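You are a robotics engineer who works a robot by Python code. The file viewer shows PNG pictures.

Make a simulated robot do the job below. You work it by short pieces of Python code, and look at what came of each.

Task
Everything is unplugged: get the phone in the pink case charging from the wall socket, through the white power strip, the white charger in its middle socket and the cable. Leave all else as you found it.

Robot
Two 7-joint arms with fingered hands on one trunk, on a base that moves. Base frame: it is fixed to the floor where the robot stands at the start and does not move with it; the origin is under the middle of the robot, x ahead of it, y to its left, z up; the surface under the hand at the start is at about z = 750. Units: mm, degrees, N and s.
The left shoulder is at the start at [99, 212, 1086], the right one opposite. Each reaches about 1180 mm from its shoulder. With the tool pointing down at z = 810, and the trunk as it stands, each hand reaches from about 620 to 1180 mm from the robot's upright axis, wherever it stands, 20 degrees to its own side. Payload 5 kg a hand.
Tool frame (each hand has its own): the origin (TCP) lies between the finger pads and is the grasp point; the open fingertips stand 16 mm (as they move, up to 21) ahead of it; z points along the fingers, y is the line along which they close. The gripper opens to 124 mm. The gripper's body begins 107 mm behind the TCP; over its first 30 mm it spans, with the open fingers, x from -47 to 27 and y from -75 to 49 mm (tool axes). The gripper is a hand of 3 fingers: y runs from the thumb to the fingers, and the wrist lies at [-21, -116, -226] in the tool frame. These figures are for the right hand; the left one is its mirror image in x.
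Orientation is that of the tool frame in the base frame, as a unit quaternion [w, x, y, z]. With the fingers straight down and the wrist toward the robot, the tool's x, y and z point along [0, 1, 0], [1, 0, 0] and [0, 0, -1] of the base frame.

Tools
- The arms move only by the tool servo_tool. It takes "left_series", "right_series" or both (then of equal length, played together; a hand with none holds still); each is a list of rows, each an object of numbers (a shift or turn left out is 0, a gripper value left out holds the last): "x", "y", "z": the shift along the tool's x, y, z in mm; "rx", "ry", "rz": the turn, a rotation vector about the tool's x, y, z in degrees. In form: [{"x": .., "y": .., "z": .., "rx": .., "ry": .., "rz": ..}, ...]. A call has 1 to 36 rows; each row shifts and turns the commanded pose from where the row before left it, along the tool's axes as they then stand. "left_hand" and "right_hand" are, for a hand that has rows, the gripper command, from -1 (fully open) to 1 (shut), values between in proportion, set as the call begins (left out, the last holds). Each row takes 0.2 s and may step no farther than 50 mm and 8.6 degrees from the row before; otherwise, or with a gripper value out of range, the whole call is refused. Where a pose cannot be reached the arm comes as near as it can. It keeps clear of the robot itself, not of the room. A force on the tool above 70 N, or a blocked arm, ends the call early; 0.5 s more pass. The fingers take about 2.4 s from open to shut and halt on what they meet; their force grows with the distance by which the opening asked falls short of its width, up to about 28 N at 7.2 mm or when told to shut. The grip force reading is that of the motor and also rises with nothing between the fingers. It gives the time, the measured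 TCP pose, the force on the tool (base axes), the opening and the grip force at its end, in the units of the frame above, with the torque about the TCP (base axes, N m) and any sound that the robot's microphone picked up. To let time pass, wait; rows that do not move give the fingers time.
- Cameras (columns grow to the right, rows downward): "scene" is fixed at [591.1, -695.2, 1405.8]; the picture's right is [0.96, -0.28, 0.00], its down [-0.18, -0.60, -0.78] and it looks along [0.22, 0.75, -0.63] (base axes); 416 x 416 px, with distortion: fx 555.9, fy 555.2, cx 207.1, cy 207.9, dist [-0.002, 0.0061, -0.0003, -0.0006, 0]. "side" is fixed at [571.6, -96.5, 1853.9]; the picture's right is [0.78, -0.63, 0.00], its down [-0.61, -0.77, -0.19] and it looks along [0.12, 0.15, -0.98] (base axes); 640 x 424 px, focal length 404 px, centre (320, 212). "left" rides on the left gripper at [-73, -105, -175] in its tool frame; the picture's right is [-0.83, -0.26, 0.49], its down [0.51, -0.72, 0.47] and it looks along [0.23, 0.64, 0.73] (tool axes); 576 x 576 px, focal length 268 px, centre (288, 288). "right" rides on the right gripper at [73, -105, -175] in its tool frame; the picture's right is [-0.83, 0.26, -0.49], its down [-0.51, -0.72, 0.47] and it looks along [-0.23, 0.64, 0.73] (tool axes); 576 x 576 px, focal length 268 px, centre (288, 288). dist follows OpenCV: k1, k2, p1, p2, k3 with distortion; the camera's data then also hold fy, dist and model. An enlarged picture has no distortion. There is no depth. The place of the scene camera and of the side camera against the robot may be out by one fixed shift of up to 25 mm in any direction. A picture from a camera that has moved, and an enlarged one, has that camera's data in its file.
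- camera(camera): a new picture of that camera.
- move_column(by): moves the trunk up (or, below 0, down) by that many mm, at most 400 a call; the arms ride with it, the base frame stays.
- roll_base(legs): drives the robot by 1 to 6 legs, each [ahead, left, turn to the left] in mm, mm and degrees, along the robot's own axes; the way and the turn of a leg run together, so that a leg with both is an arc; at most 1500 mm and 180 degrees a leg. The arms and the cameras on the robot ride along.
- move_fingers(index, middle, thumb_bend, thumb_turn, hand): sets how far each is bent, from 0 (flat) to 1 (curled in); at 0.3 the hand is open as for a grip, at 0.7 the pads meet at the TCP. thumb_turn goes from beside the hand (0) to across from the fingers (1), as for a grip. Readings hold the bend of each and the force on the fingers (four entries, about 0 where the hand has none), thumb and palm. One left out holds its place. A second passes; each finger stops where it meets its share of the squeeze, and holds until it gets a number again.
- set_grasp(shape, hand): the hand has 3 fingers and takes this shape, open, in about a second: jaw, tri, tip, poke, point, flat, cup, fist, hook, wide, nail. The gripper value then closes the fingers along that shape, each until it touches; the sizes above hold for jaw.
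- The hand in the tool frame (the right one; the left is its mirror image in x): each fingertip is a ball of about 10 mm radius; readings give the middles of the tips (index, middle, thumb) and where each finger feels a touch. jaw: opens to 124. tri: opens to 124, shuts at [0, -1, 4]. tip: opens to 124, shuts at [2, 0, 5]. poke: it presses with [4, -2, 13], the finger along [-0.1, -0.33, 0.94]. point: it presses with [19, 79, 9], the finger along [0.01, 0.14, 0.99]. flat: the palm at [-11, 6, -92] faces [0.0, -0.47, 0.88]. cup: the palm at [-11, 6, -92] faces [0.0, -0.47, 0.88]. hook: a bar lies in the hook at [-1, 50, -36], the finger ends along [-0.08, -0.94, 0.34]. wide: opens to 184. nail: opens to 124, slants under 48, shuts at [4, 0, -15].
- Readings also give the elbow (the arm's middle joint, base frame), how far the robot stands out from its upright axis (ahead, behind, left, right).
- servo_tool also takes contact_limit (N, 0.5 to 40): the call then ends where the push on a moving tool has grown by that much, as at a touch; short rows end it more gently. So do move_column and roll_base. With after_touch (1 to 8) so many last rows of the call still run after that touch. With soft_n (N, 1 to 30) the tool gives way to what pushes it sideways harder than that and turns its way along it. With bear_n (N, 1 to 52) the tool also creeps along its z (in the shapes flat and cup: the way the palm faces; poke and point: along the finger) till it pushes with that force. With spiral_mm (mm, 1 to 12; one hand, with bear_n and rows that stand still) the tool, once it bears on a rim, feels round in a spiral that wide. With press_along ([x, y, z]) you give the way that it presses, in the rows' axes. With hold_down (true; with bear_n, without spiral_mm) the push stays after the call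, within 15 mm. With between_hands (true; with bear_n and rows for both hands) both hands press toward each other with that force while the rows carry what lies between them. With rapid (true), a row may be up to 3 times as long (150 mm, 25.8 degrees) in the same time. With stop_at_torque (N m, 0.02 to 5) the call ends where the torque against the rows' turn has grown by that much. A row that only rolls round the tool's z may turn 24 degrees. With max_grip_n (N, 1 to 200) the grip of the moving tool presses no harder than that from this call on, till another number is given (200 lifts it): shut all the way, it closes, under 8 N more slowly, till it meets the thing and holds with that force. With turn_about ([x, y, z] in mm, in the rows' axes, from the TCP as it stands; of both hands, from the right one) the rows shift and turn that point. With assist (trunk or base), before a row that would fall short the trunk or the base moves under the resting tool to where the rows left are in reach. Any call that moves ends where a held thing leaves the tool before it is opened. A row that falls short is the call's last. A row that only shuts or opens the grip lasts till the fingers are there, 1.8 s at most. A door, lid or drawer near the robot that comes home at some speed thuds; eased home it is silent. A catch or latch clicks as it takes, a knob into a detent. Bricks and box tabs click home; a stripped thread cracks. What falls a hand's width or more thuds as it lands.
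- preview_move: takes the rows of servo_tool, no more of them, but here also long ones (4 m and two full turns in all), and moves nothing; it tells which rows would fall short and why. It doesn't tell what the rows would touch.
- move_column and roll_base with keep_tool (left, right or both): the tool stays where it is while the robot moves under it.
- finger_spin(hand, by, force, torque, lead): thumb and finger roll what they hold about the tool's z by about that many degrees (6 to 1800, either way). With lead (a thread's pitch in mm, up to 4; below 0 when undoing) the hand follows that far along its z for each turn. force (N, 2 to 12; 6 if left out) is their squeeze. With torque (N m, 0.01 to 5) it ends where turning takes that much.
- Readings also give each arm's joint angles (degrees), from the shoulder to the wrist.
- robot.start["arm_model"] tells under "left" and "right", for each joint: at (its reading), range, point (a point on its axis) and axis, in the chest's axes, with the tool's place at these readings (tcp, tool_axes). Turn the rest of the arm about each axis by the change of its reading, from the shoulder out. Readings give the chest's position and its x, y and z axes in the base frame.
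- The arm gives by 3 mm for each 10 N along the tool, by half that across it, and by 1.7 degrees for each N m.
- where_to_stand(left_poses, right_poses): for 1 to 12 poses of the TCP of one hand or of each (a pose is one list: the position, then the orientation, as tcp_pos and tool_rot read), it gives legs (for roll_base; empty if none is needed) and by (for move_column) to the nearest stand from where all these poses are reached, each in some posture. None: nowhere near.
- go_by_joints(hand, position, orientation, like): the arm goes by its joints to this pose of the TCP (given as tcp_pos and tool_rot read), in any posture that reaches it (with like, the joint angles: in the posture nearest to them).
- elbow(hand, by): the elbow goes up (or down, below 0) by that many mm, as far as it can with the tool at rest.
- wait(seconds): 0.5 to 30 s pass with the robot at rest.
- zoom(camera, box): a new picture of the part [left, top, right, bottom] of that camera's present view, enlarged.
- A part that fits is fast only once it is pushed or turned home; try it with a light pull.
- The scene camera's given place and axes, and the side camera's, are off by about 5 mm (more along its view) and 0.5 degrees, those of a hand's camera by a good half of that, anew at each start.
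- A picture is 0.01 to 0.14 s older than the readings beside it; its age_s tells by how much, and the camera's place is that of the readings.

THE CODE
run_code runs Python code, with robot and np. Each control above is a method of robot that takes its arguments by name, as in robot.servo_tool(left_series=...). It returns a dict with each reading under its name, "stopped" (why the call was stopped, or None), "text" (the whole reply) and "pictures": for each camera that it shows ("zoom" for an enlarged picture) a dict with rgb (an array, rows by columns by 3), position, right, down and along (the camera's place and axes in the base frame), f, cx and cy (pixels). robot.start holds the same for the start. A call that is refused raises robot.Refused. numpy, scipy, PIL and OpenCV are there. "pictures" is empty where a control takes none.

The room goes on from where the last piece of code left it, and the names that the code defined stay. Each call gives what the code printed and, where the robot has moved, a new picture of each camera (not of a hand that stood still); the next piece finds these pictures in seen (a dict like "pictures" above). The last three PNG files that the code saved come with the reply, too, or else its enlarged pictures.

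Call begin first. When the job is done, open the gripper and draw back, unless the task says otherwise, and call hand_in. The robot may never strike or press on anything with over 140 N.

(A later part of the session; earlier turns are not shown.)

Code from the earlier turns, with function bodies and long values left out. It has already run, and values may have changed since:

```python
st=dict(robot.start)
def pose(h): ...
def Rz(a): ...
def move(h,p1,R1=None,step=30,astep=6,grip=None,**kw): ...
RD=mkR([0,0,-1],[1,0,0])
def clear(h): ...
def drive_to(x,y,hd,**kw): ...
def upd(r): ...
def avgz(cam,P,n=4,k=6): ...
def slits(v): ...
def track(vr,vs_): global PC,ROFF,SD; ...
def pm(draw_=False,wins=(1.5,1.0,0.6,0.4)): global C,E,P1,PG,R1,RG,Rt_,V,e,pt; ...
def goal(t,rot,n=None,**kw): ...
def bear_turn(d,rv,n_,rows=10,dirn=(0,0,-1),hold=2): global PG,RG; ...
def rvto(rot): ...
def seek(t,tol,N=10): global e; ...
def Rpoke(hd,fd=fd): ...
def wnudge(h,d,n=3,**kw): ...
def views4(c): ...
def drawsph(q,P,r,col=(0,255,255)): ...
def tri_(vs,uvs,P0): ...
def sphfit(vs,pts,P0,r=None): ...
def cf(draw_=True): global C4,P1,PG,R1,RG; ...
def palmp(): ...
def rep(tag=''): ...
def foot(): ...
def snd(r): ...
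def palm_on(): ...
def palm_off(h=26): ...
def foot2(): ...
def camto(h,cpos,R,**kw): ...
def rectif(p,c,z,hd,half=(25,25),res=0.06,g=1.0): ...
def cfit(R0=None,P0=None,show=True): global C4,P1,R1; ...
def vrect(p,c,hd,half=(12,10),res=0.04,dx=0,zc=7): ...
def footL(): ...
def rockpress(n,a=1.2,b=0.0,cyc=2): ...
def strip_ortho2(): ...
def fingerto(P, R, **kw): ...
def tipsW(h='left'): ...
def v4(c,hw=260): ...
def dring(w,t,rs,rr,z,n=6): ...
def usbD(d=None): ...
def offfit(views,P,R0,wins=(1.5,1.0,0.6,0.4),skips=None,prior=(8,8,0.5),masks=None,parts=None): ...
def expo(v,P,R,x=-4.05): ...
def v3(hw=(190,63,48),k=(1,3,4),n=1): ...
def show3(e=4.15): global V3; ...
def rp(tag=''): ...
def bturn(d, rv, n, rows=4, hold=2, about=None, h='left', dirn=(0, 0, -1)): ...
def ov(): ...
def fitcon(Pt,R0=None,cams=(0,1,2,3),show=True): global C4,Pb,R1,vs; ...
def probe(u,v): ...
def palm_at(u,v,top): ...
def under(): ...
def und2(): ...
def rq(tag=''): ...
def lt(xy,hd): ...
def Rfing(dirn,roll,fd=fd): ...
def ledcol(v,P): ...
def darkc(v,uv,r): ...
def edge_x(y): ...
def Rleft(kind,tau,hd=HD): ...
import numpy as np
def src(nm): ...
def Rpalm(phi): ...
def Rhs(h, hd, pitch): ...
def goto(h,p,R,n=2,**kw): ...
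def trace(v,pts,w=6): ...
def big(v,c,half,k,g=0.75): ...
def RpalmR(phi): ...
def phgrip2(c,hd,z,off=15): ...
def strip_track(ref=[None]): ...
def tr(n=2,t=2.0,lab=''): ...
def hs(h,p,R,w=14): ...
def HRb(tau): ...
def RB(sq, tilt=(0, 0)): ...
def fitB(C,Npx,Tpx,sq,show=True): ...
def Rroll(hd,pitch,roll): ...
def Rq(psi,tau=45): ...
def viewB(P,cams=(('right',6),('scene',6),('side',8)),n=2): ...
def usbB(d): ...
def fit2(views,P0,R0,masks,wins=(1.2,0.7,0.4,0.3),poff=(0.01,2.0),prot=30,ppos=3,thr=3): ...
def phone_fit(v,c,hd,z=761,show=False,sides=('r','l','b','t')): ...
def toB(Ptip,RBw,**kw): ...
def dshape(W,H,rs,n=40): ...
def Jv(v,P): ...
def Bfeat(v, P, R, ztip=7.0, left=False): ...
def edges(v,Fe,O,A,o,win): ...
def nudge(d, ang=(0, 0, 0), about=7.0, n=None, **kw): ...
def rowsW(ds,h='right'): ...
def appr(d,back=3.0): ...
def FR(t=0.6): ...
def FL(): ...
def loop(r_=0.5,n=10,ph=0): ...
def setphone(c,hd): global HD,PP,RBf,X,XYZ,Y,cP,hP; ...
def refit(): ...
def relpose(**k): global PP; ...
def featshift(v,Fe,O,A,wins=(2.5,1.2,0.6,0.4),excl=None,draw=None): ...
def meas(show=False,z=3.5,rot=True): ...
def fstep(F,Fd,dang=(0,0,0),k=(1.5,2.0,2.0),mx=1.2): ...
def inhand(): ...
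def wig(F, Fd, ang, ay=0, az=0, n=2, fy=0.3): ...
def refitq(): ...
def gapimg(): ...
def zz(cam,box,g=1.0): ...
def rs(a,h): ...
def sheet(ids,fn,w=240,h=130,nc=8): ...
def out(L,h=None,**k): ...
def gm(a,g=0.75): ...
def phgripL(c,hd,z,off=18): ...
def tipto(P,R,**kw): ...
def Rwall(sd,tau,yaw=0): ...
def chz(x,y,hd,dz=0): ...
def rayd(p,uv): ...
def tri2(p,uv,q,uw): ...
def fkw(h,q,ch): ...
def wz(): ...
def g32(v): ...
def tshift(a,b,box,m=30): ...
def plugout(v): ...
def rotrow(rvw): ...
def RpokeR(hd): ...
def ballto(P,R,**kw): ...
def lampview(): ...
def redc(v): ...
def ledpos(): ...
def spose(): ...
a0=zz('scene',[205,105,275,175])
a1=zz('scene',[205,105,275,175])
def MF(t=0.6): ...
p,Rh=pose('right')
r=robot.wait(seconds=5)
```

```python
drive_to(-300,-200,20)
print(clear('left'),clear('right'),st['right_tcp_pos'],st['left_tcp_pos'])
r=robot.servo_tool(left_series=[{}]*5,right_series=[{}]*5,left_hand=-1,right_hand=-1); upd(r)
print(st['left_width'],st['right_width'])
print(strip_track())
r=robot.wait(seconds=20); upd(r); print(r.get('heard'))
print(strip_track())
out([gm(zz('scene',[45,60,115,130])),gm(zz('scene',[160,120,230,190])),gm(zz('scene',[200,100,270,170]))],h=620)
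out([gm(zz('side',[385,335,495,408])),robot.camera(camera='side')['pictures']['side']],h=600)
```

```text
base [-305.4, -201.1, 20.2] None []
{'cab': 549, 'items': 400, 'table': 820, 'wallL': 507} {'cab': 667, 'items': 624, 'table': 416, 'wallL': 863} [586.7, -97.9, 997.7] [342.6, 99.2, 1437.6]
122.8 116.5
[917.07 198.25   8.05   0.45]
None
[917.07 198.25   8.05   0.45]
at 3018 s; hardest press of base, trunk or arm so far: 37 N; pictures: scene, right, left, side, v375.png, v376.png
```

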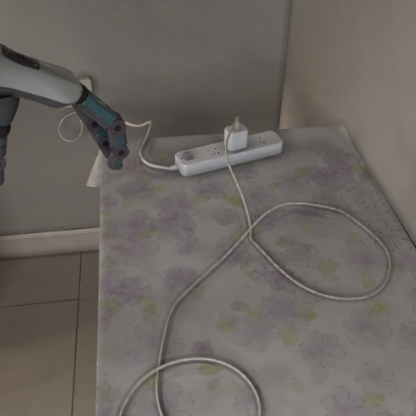

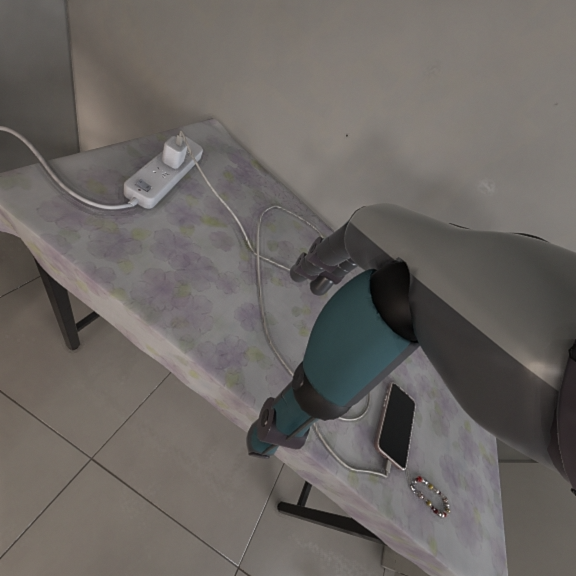

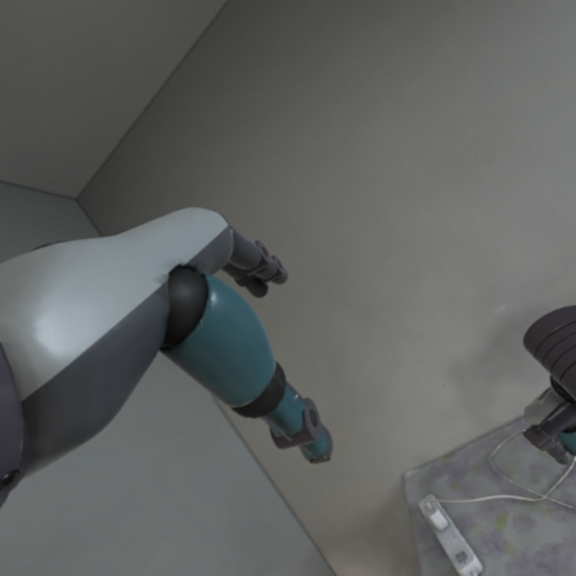

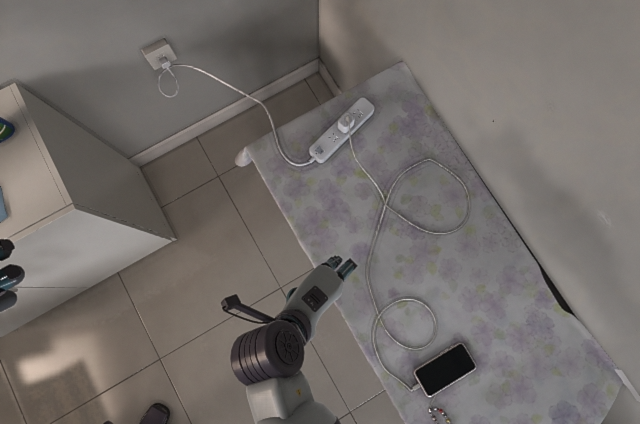

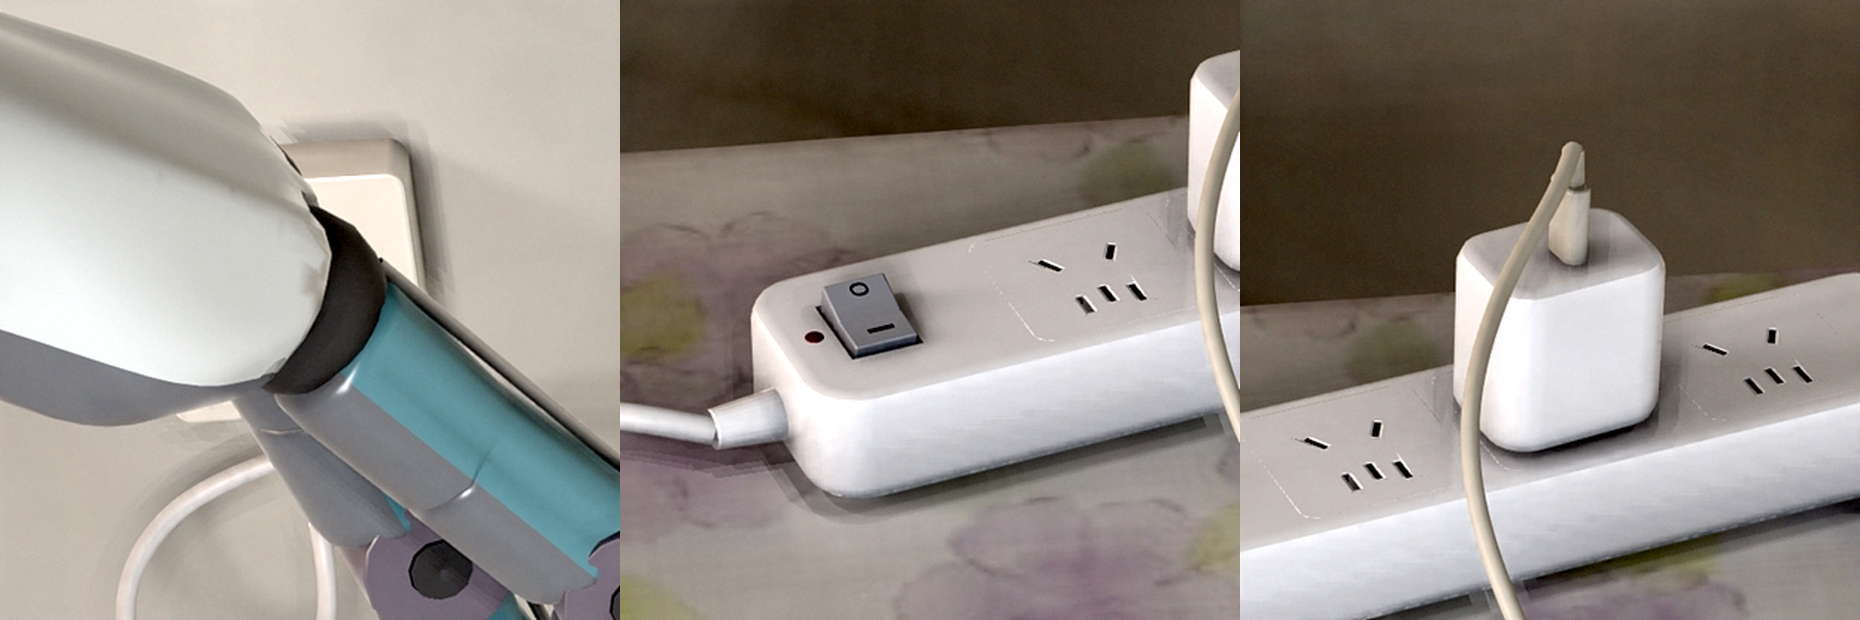

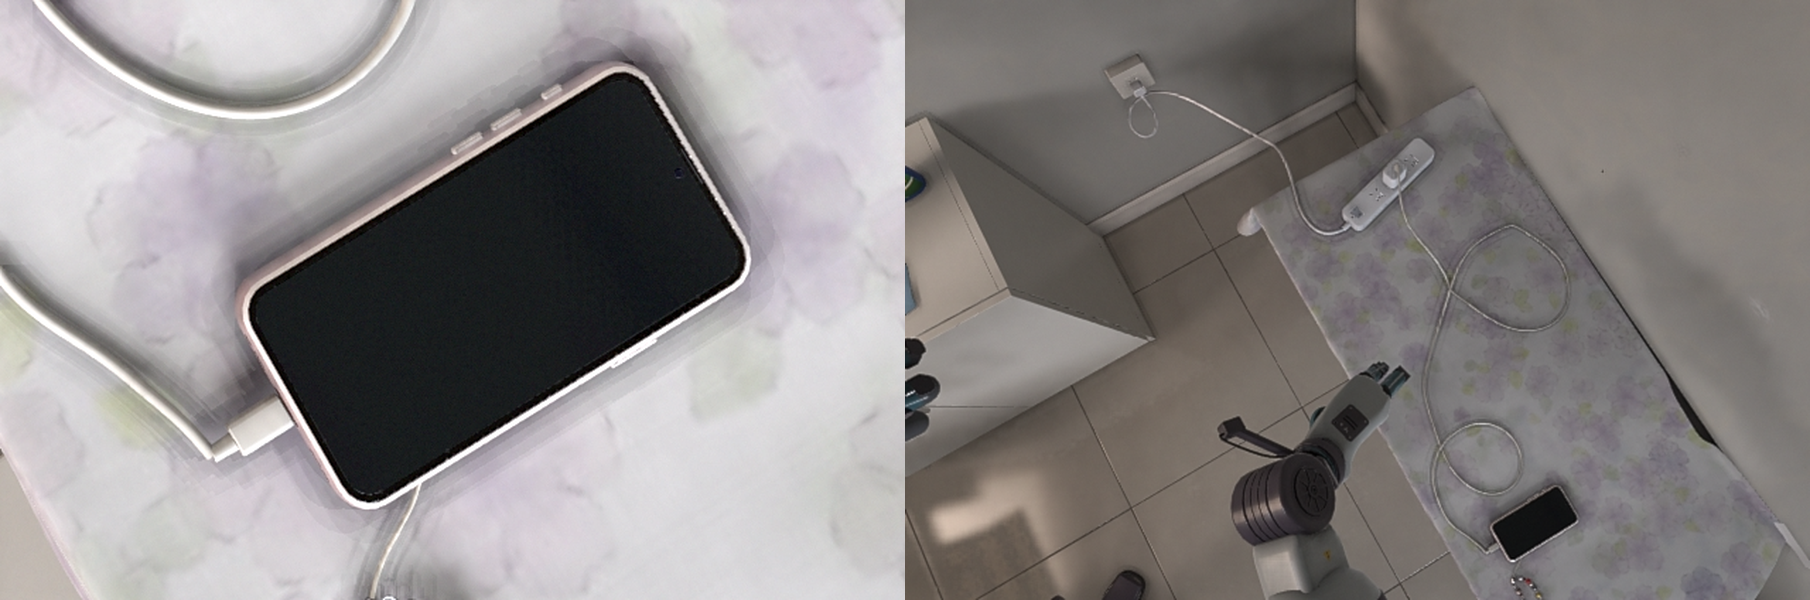

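```python
drive_to(-450,-260,20)
print(clear('left'),clear('right'),st['right_tcp_pos'],st['left_tcp_pos'],st['left_width'],st['right_width'])
print(strip_track())
vb=avgz('side',np.array([640,-449,756.]),n=2,k=8)
out([gm(zz('scene',[45,60,115,130])),gm(zz('side',[125,30,200,80])),gm(np.array(vb['rgb']))],h=500)
```

```text
base [-445.2, -262.0, 20.3] None []
{'cab': 601, 'items': 452, 'table': 900, 'wallL': 580} {'cab': 672, 'items': 615, 'table': 472, 'wallL': 938} [441.5, -154.3, 997.5] [199.5, 41.1, 1435.8] 122.8 116.5
[917.07 198.25   8.05   0.45]
at 3022 s; hardest press of base, trunk or arm so far: 37 N; pictures: scene, right, left, side, v377.png
```

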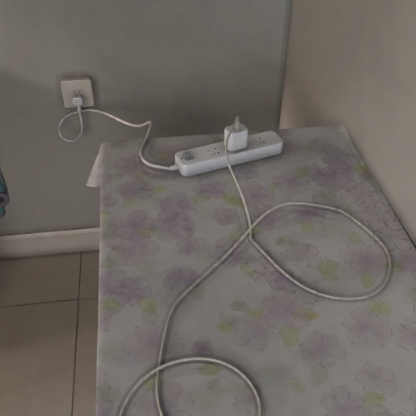

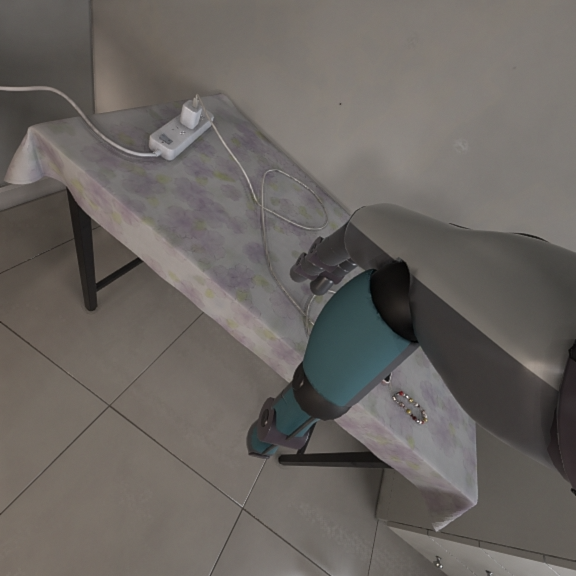

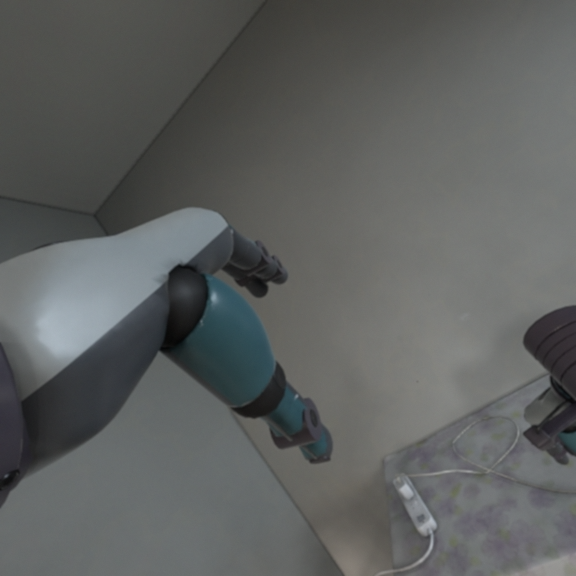

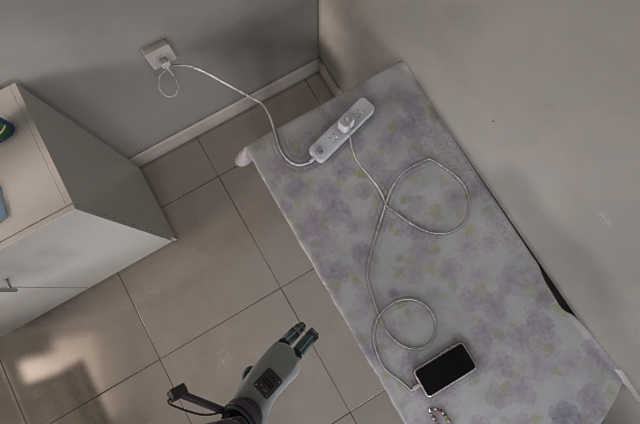

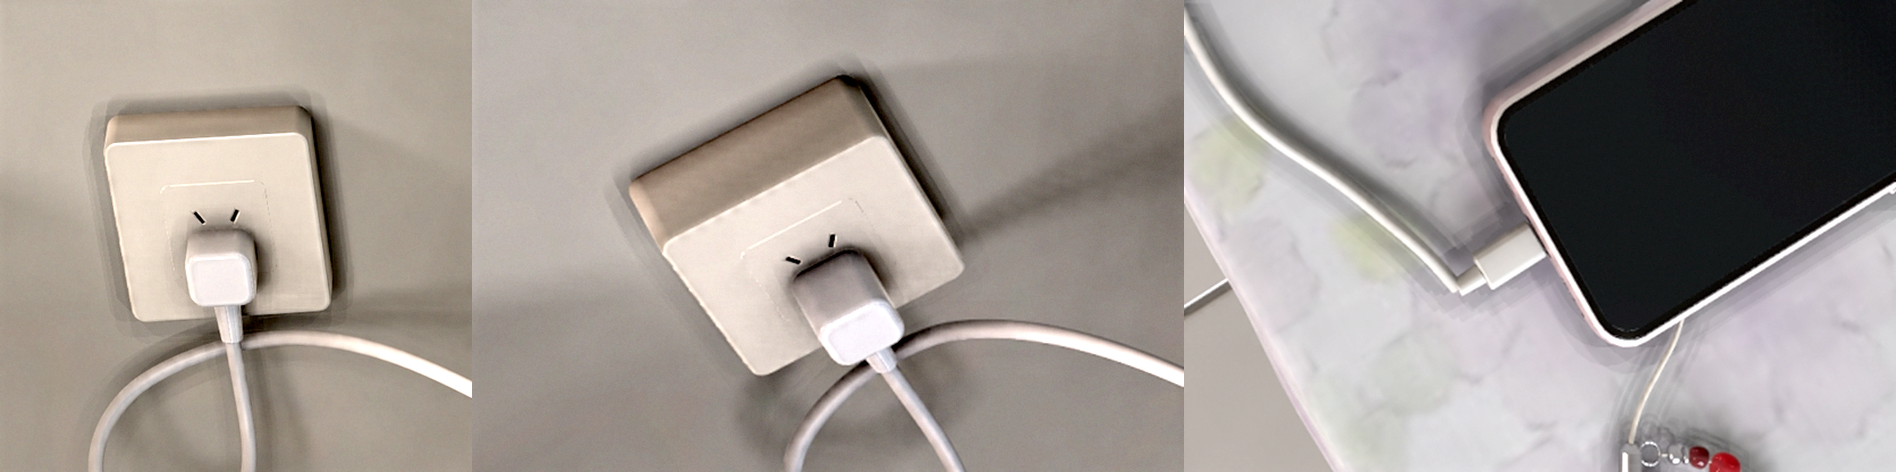

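Request:
hand_in()

```text
Handed in.
```

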